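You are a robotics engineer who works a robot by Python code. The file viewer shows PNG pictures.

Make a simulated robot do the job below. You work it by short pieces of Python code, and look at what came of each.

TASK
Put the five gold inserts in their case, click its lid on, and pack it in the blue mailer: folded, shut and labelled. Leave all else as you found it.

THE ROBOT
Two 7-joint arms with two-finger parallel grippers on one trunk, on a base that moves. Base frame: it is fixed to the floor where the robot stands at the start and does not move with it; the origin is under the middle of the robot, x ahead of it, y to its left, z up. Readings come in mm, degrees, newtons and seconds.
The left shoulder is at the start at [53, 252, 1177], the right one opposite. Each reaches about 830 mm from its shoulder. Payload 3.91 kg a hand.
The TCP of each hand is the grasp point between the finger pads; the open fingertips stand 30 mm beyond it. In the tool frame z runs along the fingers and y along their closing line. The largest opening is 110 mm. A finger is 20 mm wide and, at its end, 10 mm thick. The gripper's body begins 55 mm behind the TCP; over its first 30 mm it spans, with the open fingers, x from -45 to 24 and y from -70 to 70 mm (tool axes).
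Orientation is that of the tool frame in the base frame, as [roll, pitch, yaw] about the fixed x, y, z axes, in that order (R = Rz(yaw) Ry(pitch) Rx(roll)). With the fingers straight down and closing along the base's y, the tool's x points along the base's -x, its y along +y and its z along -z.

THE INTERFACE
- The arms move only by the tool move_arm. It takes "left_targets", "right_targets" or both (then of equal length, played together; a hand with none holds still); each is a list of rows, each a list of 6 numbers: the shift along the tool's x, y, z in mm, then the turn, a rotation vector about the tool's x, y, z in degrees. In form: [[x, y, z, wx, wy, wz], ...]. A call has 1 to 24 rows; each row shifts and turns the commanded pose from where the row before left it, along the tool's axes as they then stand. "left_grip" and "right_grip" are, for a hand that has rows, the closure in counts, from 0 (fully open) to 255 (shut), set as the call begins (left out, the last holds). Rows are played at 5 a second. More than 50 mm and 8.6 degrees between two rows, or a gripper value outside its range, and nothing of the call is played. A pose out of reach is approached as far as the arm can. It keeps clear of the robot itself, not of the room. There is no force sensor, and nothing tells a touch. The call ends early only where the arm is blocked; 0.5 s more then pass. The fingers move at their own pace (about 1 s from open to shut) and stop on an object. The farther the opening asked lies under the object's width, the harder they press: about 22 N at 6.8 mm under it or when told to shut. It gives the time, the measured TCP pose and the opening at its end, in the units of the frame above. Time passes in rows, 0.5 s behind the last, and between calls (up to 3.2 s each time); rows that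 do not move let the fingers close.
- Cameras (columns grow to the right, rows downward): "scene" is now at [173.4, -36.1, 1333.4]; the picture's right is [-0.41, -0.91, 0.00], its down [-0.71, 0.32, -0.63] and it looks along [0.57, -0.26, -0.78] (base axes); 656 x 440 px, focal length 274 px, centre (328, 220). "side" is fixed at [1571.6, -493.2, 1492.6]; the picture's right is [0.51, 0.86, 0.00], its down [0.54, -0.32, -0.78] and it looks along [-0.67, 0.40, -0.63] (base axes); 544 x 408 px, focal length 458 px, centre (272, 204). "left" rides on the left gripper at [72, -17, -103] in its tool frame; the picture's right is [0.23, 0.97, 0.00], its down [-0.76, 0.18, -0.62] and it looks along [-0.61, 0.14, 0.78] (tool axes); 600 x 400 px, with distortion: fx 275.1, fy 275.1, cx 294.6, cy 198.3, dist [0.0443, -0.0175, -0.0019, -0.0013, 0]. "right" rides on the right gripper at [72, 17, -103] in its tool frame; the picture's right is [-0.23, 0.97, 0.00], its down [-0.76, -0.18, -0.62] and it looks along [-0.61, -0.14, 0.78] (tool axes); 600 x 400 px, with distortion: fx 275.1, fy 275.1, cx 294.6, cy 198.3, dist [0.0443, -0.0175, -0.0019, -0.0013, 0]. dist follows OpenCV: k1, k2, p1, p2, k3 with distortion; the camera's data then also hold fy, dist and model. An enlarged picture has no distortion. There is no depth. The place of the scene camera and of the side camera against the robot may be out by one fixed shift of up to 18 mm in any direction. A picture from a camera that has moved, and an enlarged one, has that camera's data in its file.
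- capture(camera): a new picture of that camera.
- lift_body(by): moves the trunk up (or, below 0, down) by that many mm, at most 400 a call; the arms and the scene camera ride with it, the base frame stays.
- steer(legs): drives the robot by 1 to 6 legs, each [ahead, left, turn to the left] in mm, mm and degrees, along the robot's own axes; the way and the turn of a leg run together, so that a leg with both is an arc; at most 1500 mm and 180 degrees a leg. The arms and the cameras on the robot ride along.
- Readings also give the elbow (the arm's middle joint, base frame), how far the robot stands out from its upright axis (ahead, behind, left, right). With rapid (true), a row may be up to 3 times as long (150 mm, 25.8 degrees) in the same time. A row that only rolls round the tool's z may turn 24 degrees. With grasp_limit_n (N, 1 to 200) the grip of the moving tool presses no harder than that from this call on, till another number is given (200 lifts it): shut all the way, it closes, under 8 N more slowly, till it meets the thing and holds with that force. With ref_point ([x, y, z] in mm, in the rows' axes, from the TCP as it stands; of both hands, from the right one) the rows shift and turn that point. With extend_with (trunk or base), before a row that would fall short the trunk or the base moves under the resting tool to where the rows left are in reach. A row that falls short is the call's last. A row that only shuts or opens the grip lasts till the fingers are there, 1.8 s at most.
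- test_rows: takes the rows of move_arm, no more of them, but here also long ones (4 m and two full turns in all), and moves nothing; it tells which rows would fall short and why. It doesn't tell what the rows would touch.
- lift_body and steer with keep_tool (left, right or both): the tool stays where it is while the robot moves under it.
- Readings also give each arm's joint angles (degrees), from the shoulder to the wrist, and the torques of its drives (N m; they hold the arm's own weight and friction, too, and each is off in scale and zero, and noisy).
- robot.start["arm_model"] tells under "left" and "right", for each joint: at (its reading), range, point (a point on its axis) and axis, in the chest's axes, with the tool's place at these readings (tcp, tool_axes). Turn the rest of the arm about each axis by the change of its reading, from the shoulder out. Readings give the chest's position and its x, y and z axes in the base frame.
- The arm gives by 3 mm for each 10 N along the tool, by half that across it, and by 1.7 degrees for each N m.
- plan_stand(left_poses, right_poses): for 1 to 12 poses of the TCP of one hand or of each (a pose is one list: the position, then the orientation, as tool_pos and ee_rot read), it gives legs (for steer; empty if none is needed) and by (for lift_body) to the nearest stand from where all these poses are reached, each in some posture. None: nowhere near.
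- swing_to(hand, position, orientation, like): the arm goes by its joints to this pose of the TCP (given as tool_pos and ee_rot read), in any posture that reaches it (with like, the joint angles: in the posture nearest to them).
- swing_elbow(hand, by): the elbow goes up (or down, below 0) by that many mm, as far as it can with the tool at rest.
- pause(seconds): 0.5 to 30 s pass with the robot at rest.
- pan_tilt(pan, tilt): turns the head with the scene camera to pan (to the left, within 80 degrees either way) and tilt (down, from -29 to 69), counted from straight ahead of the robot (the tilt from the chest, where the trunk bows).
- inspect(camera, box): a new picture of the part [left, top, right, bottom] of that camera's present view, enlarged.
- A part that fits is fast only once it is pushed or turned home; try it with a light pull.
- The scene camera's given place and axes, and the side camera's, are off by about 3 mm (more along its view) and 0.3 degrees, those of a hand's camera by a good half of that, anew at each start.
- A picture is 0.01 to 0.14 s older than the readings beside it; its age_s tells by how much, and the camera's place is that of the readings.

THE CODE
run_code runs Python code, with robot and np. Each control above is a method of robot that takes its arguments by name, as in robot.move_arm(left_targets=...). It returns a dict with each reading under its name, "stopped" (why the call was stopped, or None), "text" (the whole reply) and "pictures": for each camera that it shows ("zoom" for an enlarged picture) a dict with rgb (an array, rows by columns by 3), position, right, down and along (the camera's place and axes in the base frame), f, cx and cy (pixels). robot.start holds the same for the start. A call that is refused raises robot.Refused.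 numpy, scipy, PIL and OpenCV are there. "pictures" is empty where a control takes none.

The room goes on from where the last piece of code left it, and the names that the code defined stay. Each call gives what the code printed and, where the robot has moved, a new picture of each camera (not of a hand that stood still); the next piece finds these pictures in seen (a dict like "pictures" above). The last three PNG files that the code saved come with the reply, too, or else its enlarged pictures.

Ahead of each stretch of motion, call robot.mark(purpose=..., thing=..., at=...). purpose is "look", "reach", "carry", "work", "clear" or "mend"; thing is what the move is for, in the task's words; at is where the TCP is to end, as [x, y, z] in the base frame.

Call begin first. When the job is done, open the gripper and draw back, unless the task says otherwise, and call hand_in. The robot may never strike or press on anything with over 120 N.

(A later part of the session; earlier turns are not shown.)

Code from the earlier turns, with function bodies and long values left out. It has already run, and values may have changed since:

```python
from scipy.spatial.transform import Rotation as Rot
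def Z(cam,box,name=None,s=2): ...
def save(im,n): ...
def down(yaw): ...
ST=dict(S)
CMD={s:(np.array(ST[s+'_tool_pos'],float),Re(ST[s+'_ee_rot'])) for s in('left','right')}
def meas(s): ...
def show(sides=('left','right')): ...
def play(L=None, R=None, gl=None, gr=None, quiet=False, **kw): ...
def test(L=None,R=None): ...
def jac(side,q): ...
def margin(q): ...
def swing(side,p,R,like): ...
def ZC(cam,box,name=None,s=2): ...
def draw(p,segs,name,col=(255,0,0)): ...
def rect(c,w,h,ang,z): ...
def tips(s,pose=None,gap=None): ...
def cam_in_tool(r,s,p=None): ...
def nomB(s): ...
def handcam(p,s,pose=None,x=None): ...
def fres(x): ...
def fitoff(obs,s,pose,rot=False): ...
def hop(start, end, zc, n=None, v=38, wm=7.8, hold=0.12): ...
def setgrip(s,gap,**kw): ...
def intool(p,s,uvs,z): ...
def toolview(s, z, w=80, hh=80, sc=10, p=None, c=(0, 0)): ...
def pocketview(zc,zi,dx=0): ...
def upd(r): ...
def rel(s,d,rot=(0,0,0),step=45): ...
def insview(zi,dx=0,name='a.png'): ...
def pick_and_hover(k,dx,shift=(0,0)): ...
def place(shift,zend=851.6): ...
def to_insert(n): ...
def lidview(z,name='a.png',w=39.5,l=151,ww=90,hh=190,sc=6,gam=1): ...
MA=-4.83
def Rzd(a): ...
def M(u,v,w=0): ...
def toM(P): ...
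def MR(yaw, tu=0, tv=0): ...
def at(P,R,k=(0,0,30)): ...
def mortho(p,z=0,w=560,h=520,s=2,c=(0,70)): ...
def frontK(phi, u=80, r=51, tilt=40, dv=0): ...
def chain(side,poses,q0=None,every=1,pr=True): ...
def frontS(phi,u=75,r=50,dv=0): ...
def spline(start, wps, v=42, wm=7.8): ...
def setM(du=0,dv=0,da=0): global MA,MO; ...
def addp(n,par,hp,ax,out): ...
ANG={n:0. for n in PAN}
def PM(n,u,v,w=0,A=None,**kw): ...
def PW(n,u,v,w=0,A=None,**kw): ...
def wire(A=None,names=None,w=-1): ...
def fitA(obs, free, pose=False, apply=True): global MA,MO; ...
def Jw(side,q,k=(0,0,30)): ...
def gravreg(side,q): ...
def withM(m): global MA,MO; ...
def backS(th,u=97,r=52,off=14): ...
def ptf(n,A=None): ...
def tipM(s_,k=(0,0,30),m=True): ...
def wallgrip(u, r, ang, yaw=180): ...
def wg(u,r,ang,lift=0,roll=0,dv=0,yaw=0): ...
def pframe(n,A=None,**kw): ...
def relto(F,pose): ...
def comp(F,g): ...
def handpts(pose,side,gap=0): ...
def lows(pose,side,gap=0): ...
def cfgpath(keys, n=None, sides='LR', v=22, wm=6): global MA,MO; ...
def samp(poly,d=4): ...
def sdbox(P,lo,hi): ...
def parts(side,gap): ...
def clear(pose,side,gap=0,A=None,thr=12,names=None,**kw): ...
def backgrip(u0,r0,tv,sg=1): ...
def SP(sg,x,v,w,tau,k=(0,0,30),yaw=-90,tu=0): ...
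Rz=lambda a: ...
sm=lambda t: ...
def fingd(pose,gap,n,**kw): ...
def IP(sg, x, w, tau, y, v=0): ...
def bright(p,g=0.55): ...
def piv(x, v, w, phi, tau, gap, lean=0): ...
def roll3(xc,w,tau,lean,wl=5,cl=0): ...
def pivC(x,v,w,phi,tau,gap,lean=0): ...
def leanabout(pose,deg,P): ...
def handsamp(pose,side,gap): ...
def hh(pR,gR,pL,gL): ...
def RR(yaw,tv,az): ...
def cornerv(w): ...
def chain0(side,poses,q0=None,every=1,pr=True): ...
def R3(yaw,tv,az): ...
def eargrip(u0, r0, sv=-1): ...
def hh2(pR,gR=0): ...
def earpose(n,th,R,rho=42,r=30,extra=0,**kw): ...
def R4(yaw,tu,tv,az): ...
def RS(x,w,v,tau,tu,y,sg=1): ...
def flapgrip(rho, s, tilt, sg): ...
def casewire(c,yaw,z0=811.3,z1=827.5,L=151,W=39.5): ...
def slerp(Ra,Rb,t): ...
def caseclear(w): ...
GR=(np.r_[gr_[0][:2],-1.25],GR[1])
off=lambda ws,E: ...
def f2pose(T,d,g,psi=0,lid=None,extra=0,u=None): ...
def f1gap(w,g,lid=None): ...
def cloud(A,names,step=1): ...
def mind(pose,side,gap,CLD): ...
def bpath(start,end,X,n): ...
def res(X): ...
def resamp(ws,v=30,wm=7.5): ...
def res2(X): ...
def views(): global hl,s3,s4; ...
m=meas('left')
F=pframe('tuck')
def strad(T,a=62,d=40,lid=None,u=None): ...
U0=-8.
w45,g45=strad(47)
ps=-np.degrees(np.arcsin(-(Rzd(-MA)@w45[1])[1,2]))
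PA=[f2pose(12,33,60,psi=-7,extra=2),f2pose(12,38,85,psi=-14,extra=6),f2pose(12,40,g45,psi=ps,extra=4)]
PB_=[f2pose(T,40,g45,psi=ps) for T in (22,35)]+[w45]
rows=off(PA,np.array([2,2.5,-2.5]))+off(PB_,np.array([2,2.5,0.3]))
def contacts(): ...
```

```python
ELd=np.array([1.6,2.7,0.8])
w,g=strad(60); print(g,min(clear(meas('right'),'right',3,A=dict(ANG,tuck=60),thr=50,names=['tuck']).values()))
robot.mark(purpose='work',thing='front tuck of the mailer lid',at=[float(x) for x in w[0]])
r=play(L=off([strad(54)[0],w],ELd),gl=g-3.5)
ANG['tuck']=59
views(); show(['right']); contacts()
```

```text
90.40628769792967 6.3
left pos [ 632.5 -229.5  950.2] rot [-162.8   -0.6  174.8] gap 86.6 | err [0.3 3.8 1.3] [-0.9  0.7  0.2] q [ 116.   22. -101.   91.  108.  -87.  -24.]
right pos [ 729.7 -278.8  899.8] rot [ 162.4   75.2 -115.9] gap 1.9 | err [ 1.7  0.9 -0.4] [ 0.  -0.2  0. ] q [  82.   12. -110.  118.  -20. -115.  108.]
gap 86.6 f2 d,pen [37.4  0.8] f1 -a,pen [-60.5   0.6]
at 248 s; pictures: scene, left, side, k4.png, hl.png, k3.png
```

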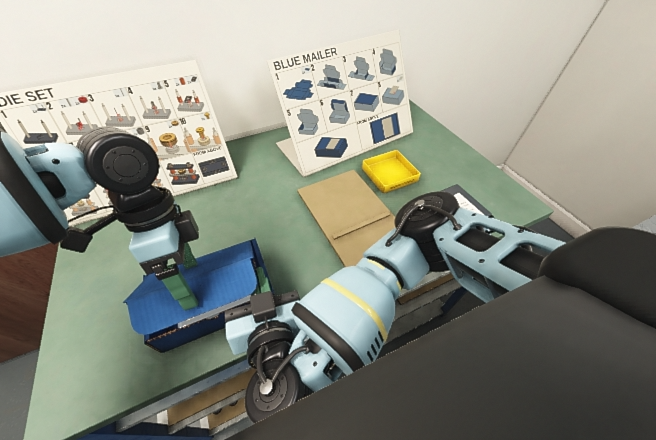

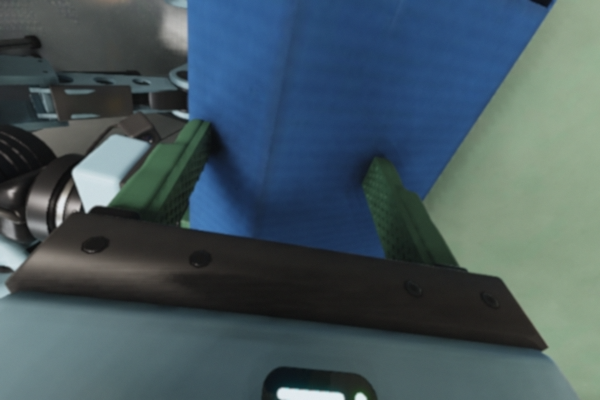

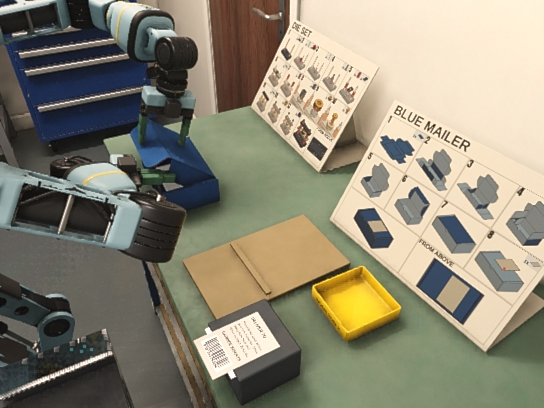

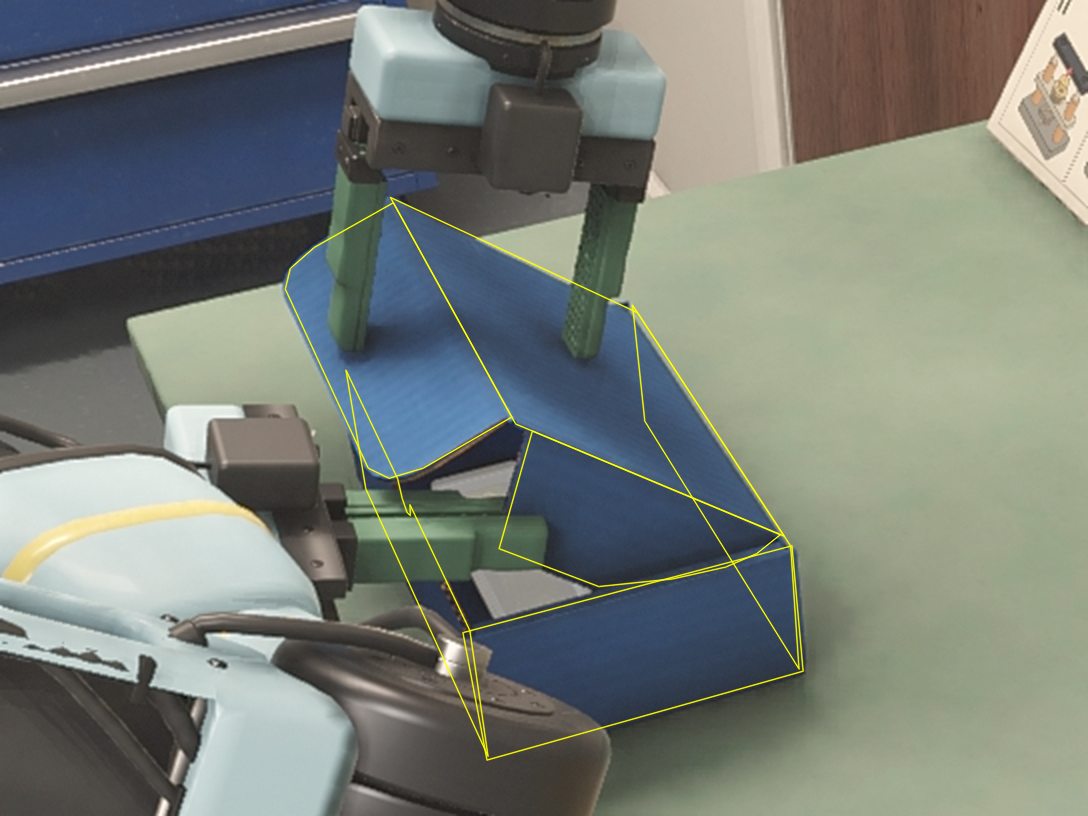

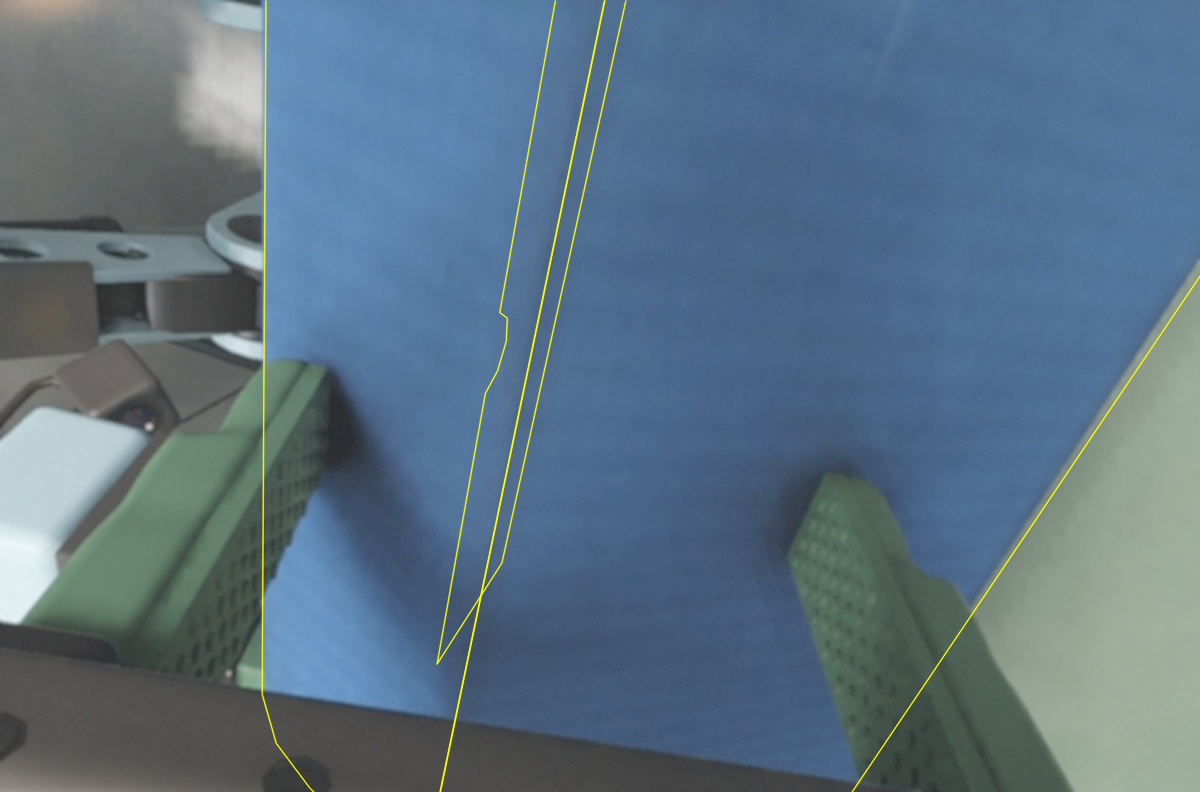

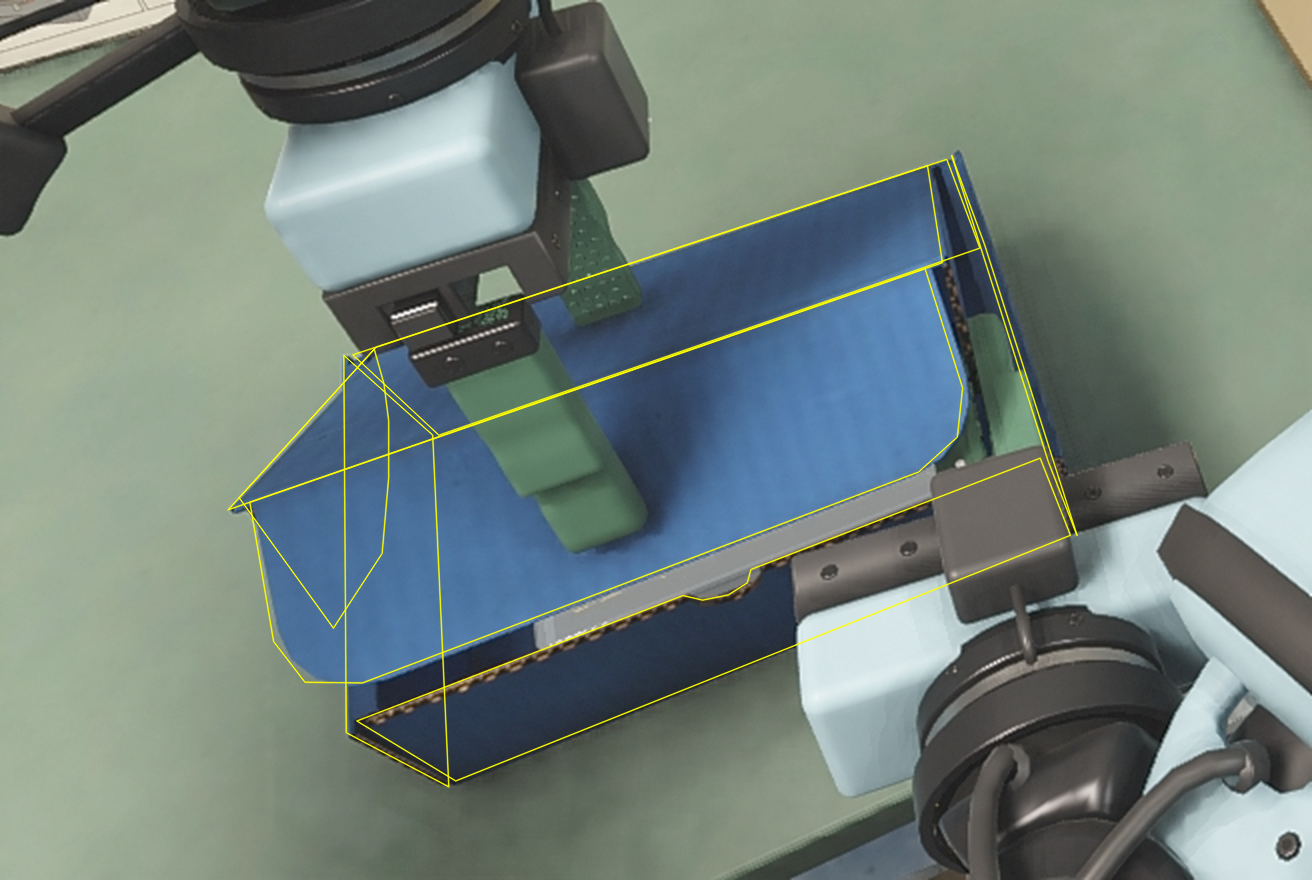

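```python
ANG['tuck']=61
l1=ZC('side',[170,285,320,405],'l1.png',2)
l2=ZC('side',[400,230,544,345],'l2.png',2)
l3=ZC('side',[0,250,272,408],'l3.png',2)
```

```text
at 248 s; pictures: l1.png, l2.png, l3.png
```

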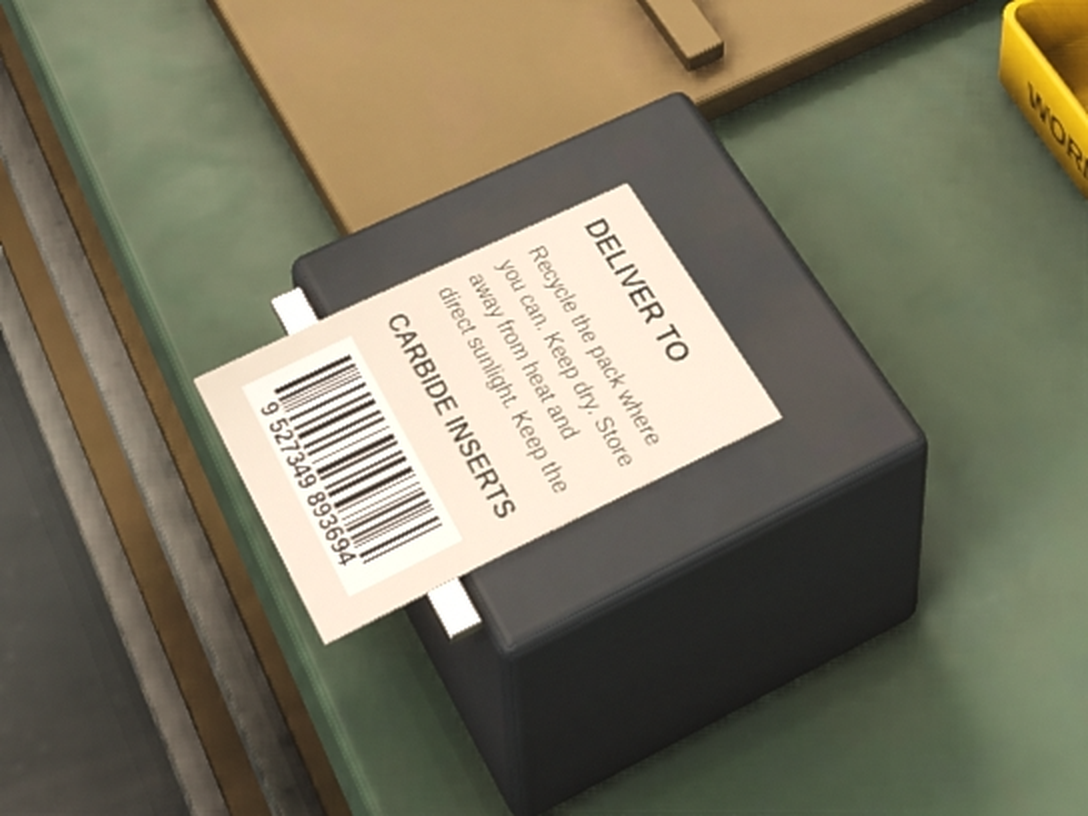

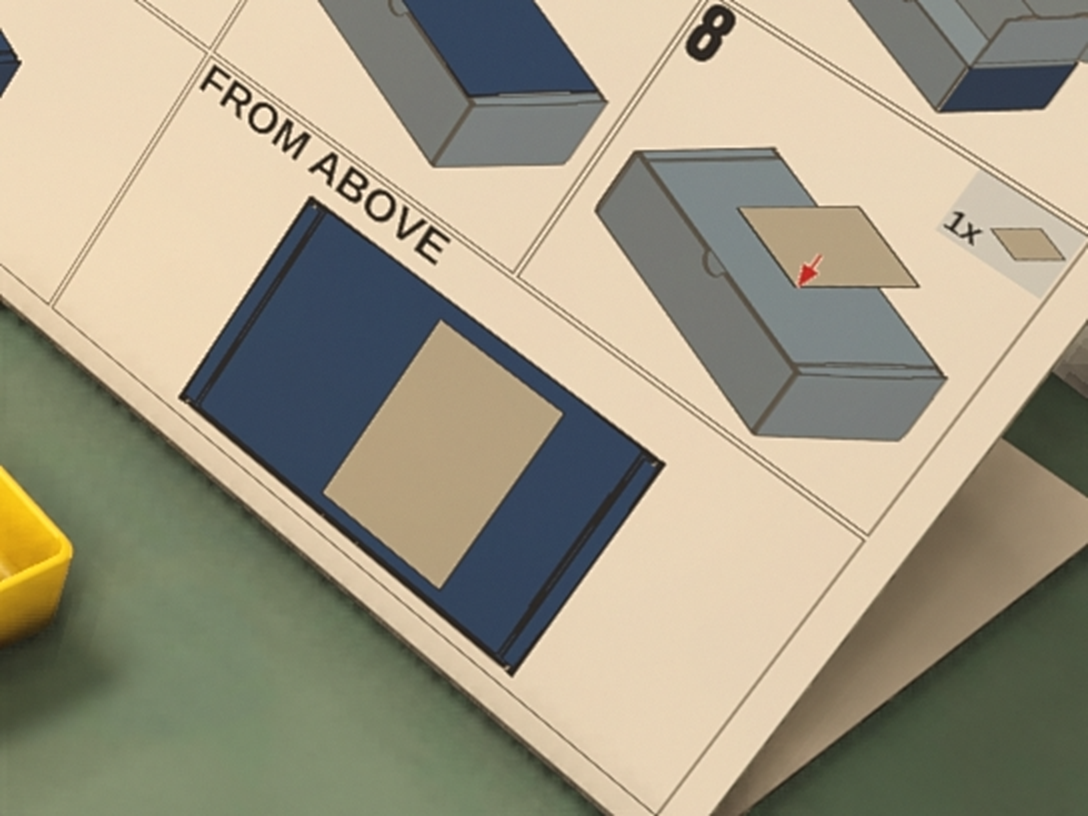

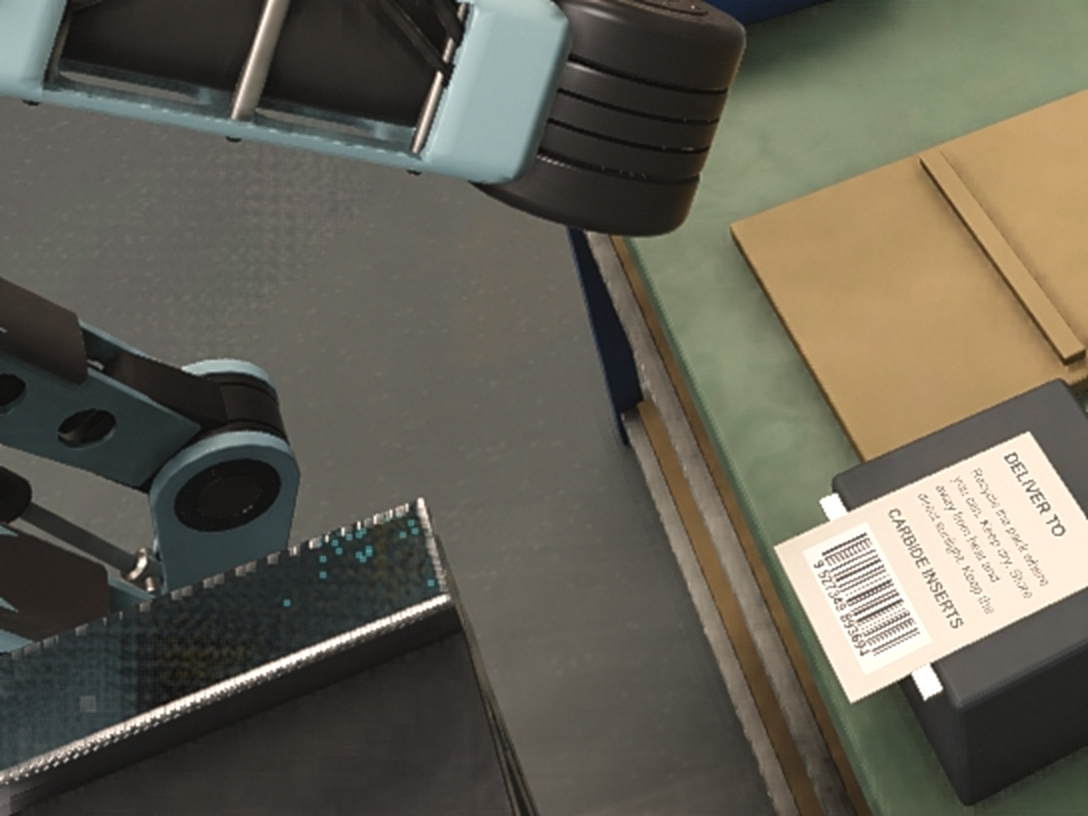

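```python
c0=CMD['right']; ur=Rzd(MA)@np.array([1.,0,0]); fw_=Rzd(MA)@np.array([0,-1.,0])
Rv=down(-92)
tip0=c0[0]+30*c0[1][:,2]
Ra=Rzd(4)@c0[1]; Rb=Rzd(9)@slerp(c0[1],Rv,.03); Rc=Rzd(12)@slerp(c0[1],Rv,.1)
WR=[at(tip0+fw_*15+ur*3,Rzd(1.5)@c0[1]),at(tip0+fw_*30+ur*7+[0,0,1],Ra),at(tip0+fw_*36+ur*30+[0,0,3],Rb),at(tip0+fw_*32+ur*62+[0,0,10],Rc)]
A=dict(ANG,flR=88,tuck=64,lid=54)
for w in WR: print(np.round(toM(w[0])),clear(w,'right',15,A=A,thr=14),hh(w,15,meas('left'),87))
chain0('right',WR); print(test(R=WR))
robot.mark(purpose='clear',thing='right side flap of the mailer lid',at=[float(x) for x in WR[-1][0]])
r=setgrip('right',15)
ANG['flR']=88
views(); show(['left']); contacts()
```

```text
[ 94. -74.  98.] {'tip+:tuck': 11.2, 'sh+:tuck': 0.2, 'tip+:flR': 10.2, 'tip-:flR': 0.3} ('body', 48.5)
[ 99. -89.  99.] {'tip+:tuck': 5.7, 'sh+:tuck': 3.7} ('body', 67.7)
[125. -94. 102.] {} ('body', 93.5)
[159. -89. 111.] {} ('body', 118.5)
0 [  79.   13. -109.  121.  -24. -115.  106.] 0.0 elbow [1004. -391.  985.] wrist [ 710. -478.  947.]
1 [  79.   14. -111.  124.  -26. -115.  105.] 0.0 elbow [1012. -395.  983.] wrist [ 722. -494.  948.]
2 [  81.   21. -113.  131.  -26. -110.  105.] 0.0 elbow [1053. -399.  998.] wrist [ 764. -501.  958.]
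3 [  85.   31. -113.  138.  -20. -102.  104.] 0.0 elbow [1102. -408. 1027.] wrist [ 808. -492.  984.]
every row is in reach
right pos [ 730.4 -277.9  902.4] rot [ 162.2   75.2 -116.1] gap 15.2 | err [2.4 1.8 2.2] [ 0.1 -0.1  0. ] q [  82.   12. -110.  119.  -20. -115.  108.]
left pos [ 633.2 -231.1  949.8] rot [-162.9   -0.7  174.7] gap 87.7 | err [1.  2.2 0.9] [-0.8  0.8  0.1] q [ 115.   22. -102.   91.  108.  -87.  -24.]
gap 87.7 f2 d,pen [39.3 -1. ] f1 -a,pen [-60.1   1.6]
at 248 s; pictures: scene, right, side, k4.png, hl.png, k3.png
```

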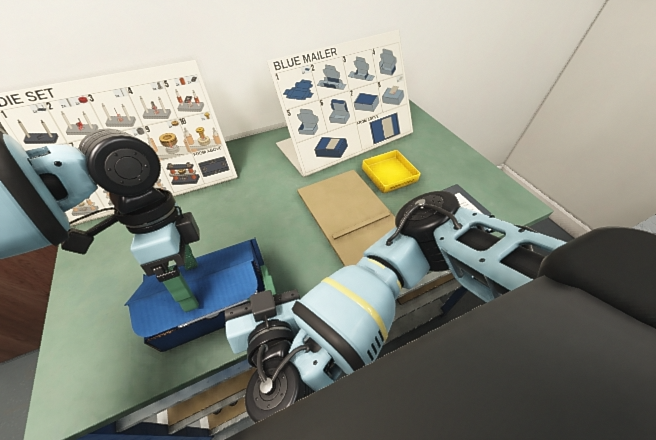

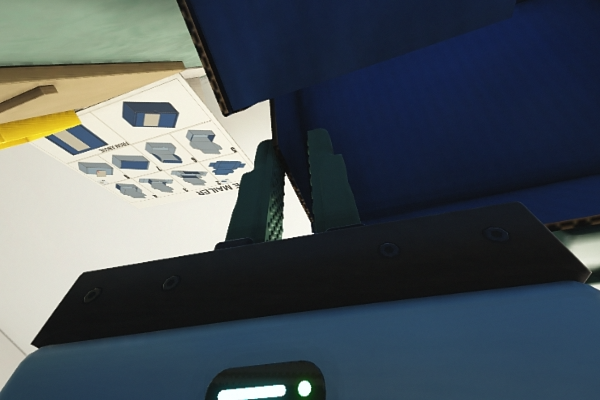

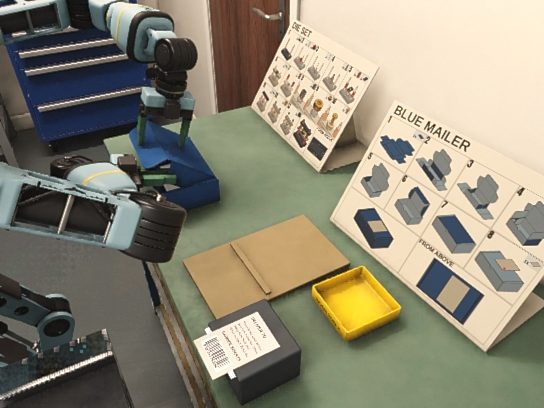

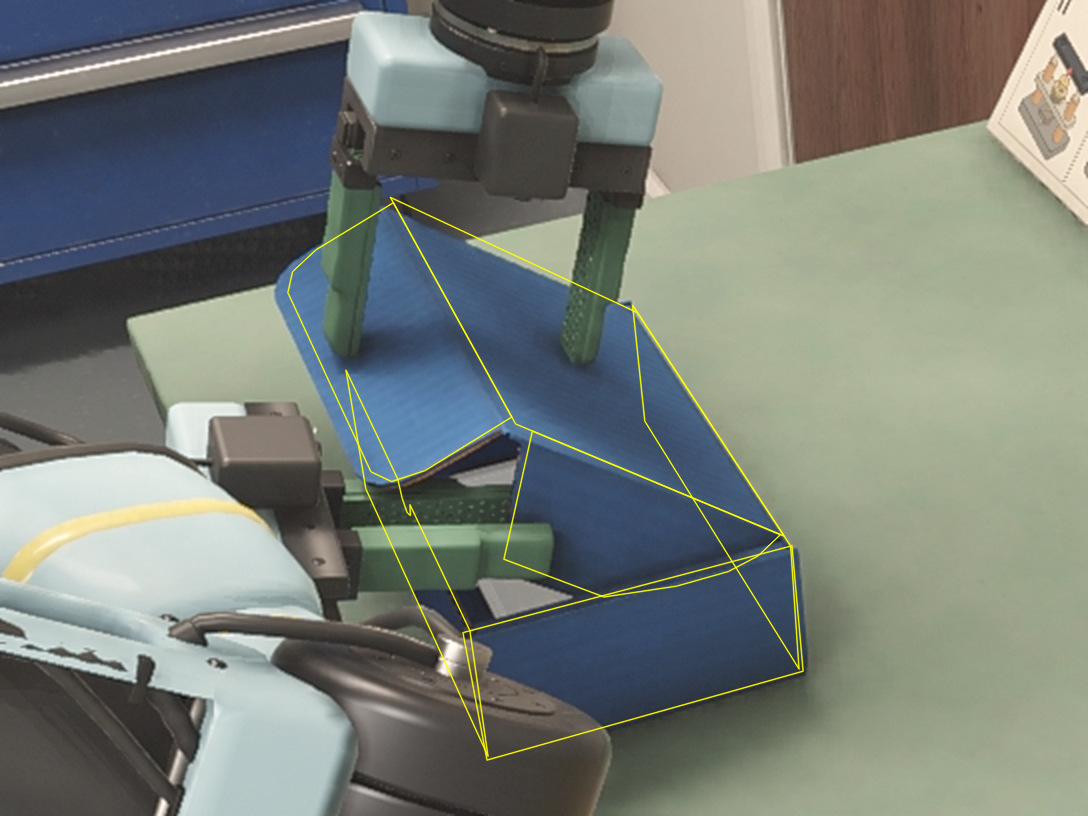

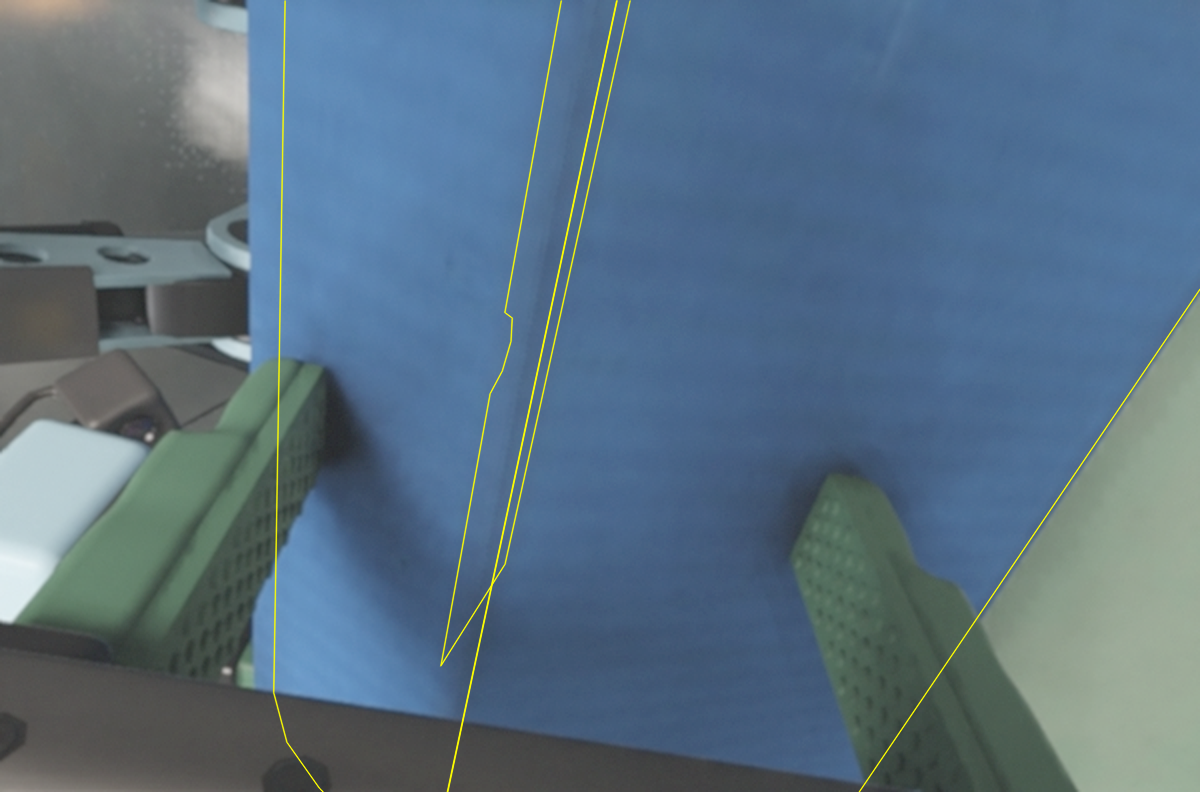

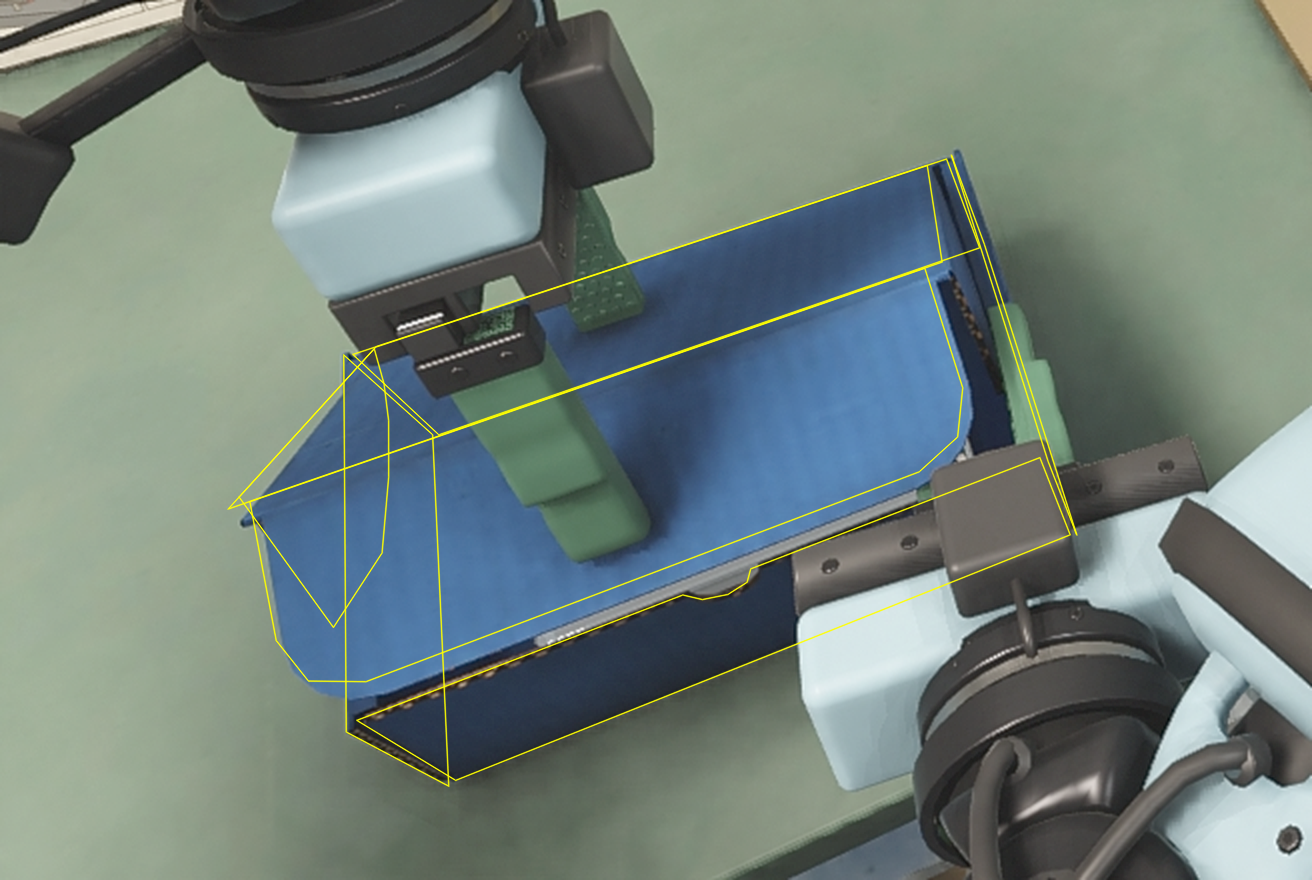

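```python
WR=[at(tip0+fw_*14+ur*3+[0,0,-5],Rzd(1.5)@c0[1]),at(tip0+fw_*30+ur*7+[0,0,-6],Ra),at(tip0+fw_*38+ur*30+[0,0,-3],Rb),at(tip0+fw_*34+ur*62+[0,0,8],Rc),at(tip0+fw_*20+ur*95+[0,0,22],Rzd(12)@slerp(c0[1],Rv,.19))]
A=dict(ANG,flR=88,tuck=54,lid=54.5)
for w in WR: print(np.round(toM(w[0])),clear(w,'right',15,A=A,thr=14))
q_,zmin=chain0('right',WR); tt=test(R=WR); print(tt)
if 'every row' in tt:
    r=play(R=WR)
    ANG['lid']=54.5; ANG['tuck']=53
    views(); show(['left']); contacts()
```

```text
[ 94. -73.  93.] {'sh+:tuck': 11.3, 'tip-:outR': 9.9, 'tip-:strR': 9.6, 'tip-:inR': 10.4, 'tip+:flR': 10.3, 'tip-:flR': 0.5, 'cam:table': 23.7}
[ 99. -89.  92.] {'tip+:front': 12.4, 'tip-:front': 11.2, 'tip-:feR': 13.0, 'tip-:outR': 9.2, 'tip-:strR': 9.0, 'tip-:inR': 10.3, 'tip-:flR': 13.2, 'cam:table': 22.7}
[125. -96.  96.] {}
[159. -91. 109.] {}
[192. -76. 127.] {}
0 [  80.   12. -111.  120.  -23. -115.  108.] 0.0 elbow [1002. -388.  990.] wrist [ 711. -477.  942.]
1 [  80.   14. -113.  123.  -25. -115.  107.] 0.0 elbow [1010. -393.  986.] wrist [ 722. -494.  941.]
2 [  82.   21. -115.  131.  -25. -110.  107.] 0.0 elbow [1049. -396. 1002.] wrist [ 764. -502.  952.]
3 [  87.   30. -115.  138.  -19. -103.  106.] 0.0 elbow [1099. -403. 1032.] wrist [ 808. -494.  982.]
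4 [  92.   39. -111.  143.   -7.  -95.  103.] 0.0 elbow [1143. -417. 1070.] wrist [ 843. -472. 1020.]
every row is in reach
right pos [ 826.9 -306.1  931.1] rot [173.3  61.4 -92. ] gap 14.9 | err [-0.2 -0.1  1.9] [0.1 0.1 0. ] q [ 80.  42. -99. 143. -10. -94.  93.]
left pos [ 633.9 -230.8  947.5] rot [-163.    -0.6  174.7] gap 87.2 | err [ 1.7  2.5 -1.4] [-0.7  0.7  0.1] q [ 115.   22. -102.   91.  108.  -86.  -24.]
gap 87.2 f2 d,pen [34.5  1.7] f1 -a,pen [-61.6  -0. ]
at 250 s; pictures: scene, right, side, k4.png, hl.png, k3.png
```

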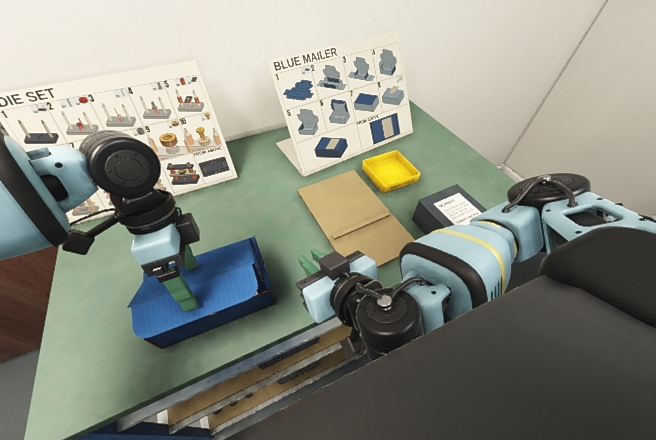

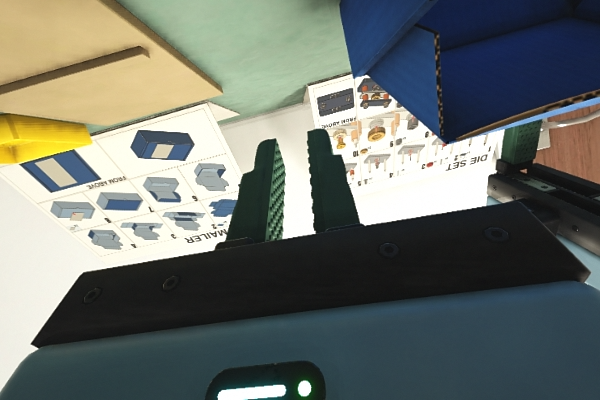

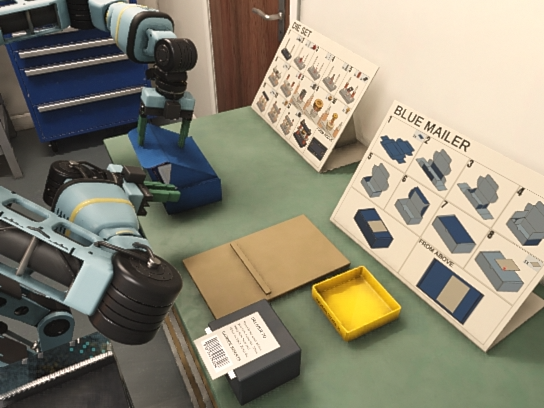

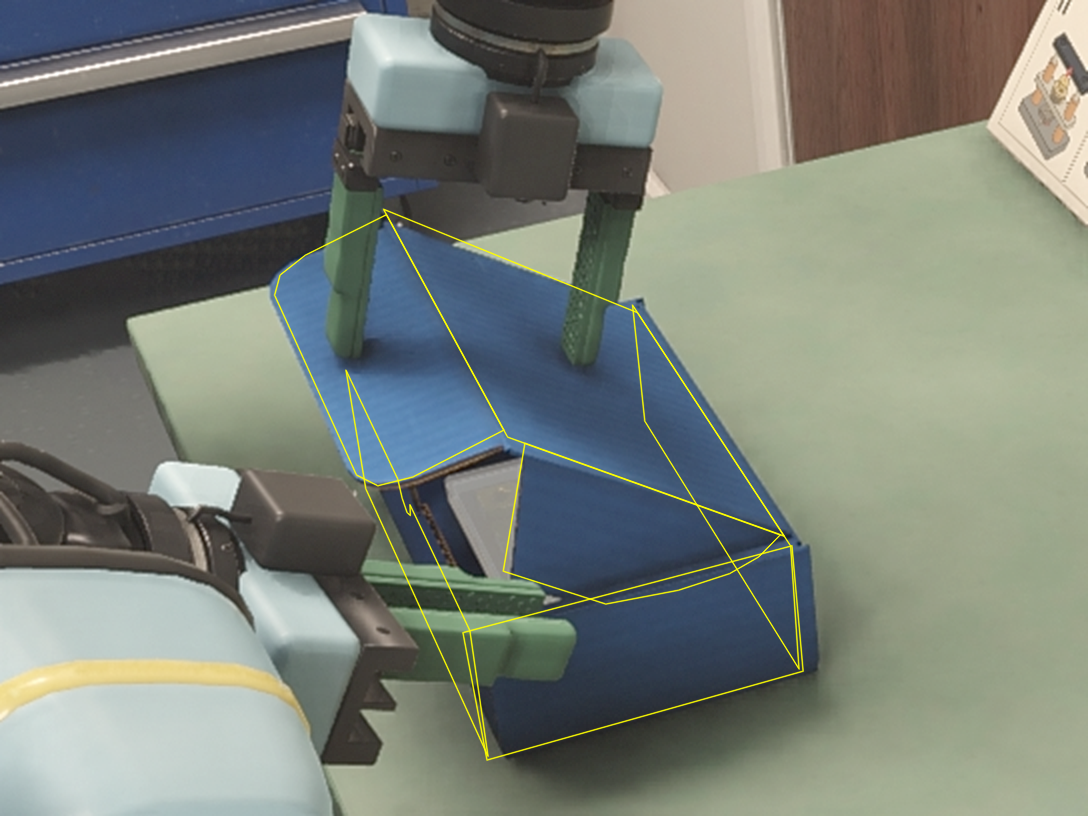

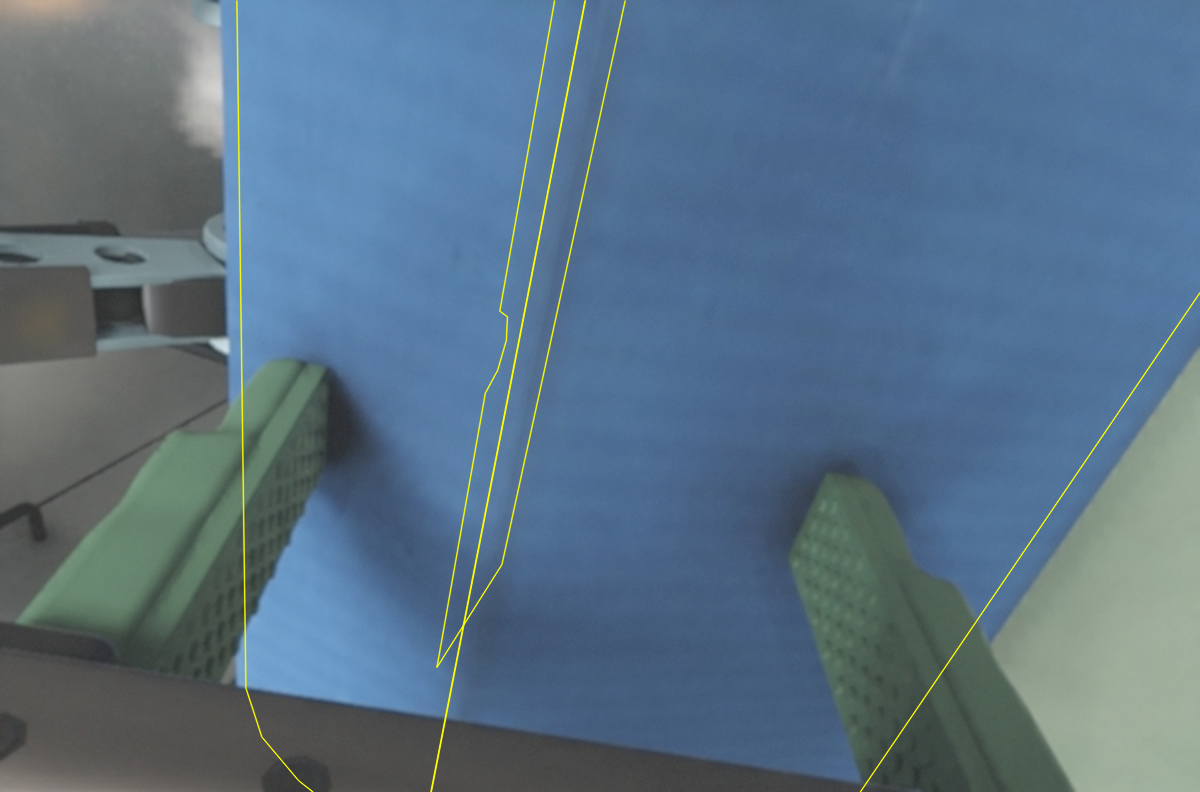

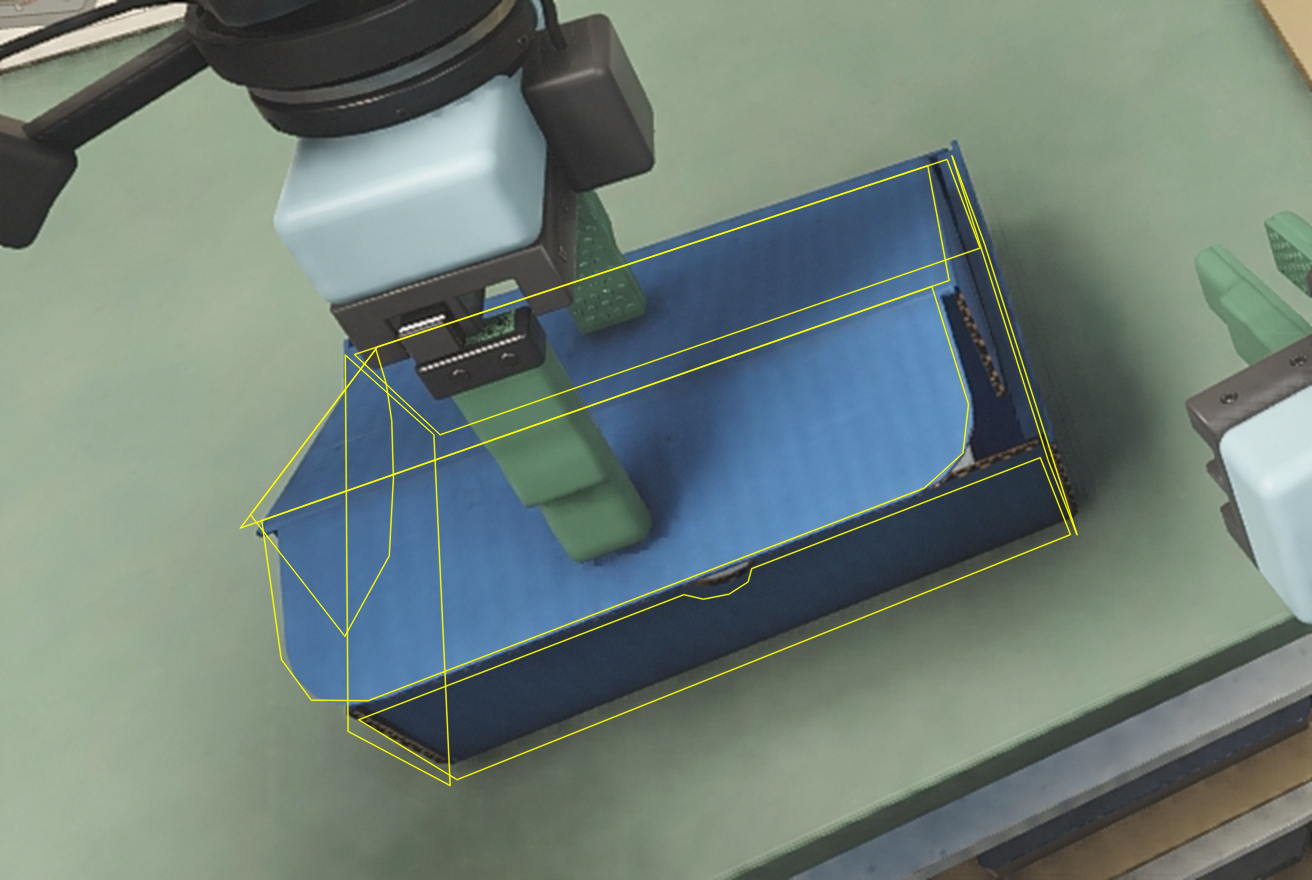

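```python
s3=ZC('scene',[120,225,290,360],None,2); save(bright(s3,.6)['rgb'],'k3.png')
s4=ZC('side',[120,115,230,220],None,2); save(bright(s4,.6)['rgb'],'k4.png')
hr=handcam(Z('right',[330,0,600,180],None,2),'right',meas('right')); save(bright(hr,.5)['rgb'],'hr.png')
```

```text
at 250 s; pictures: k3.png, k4.png, hr.png
```

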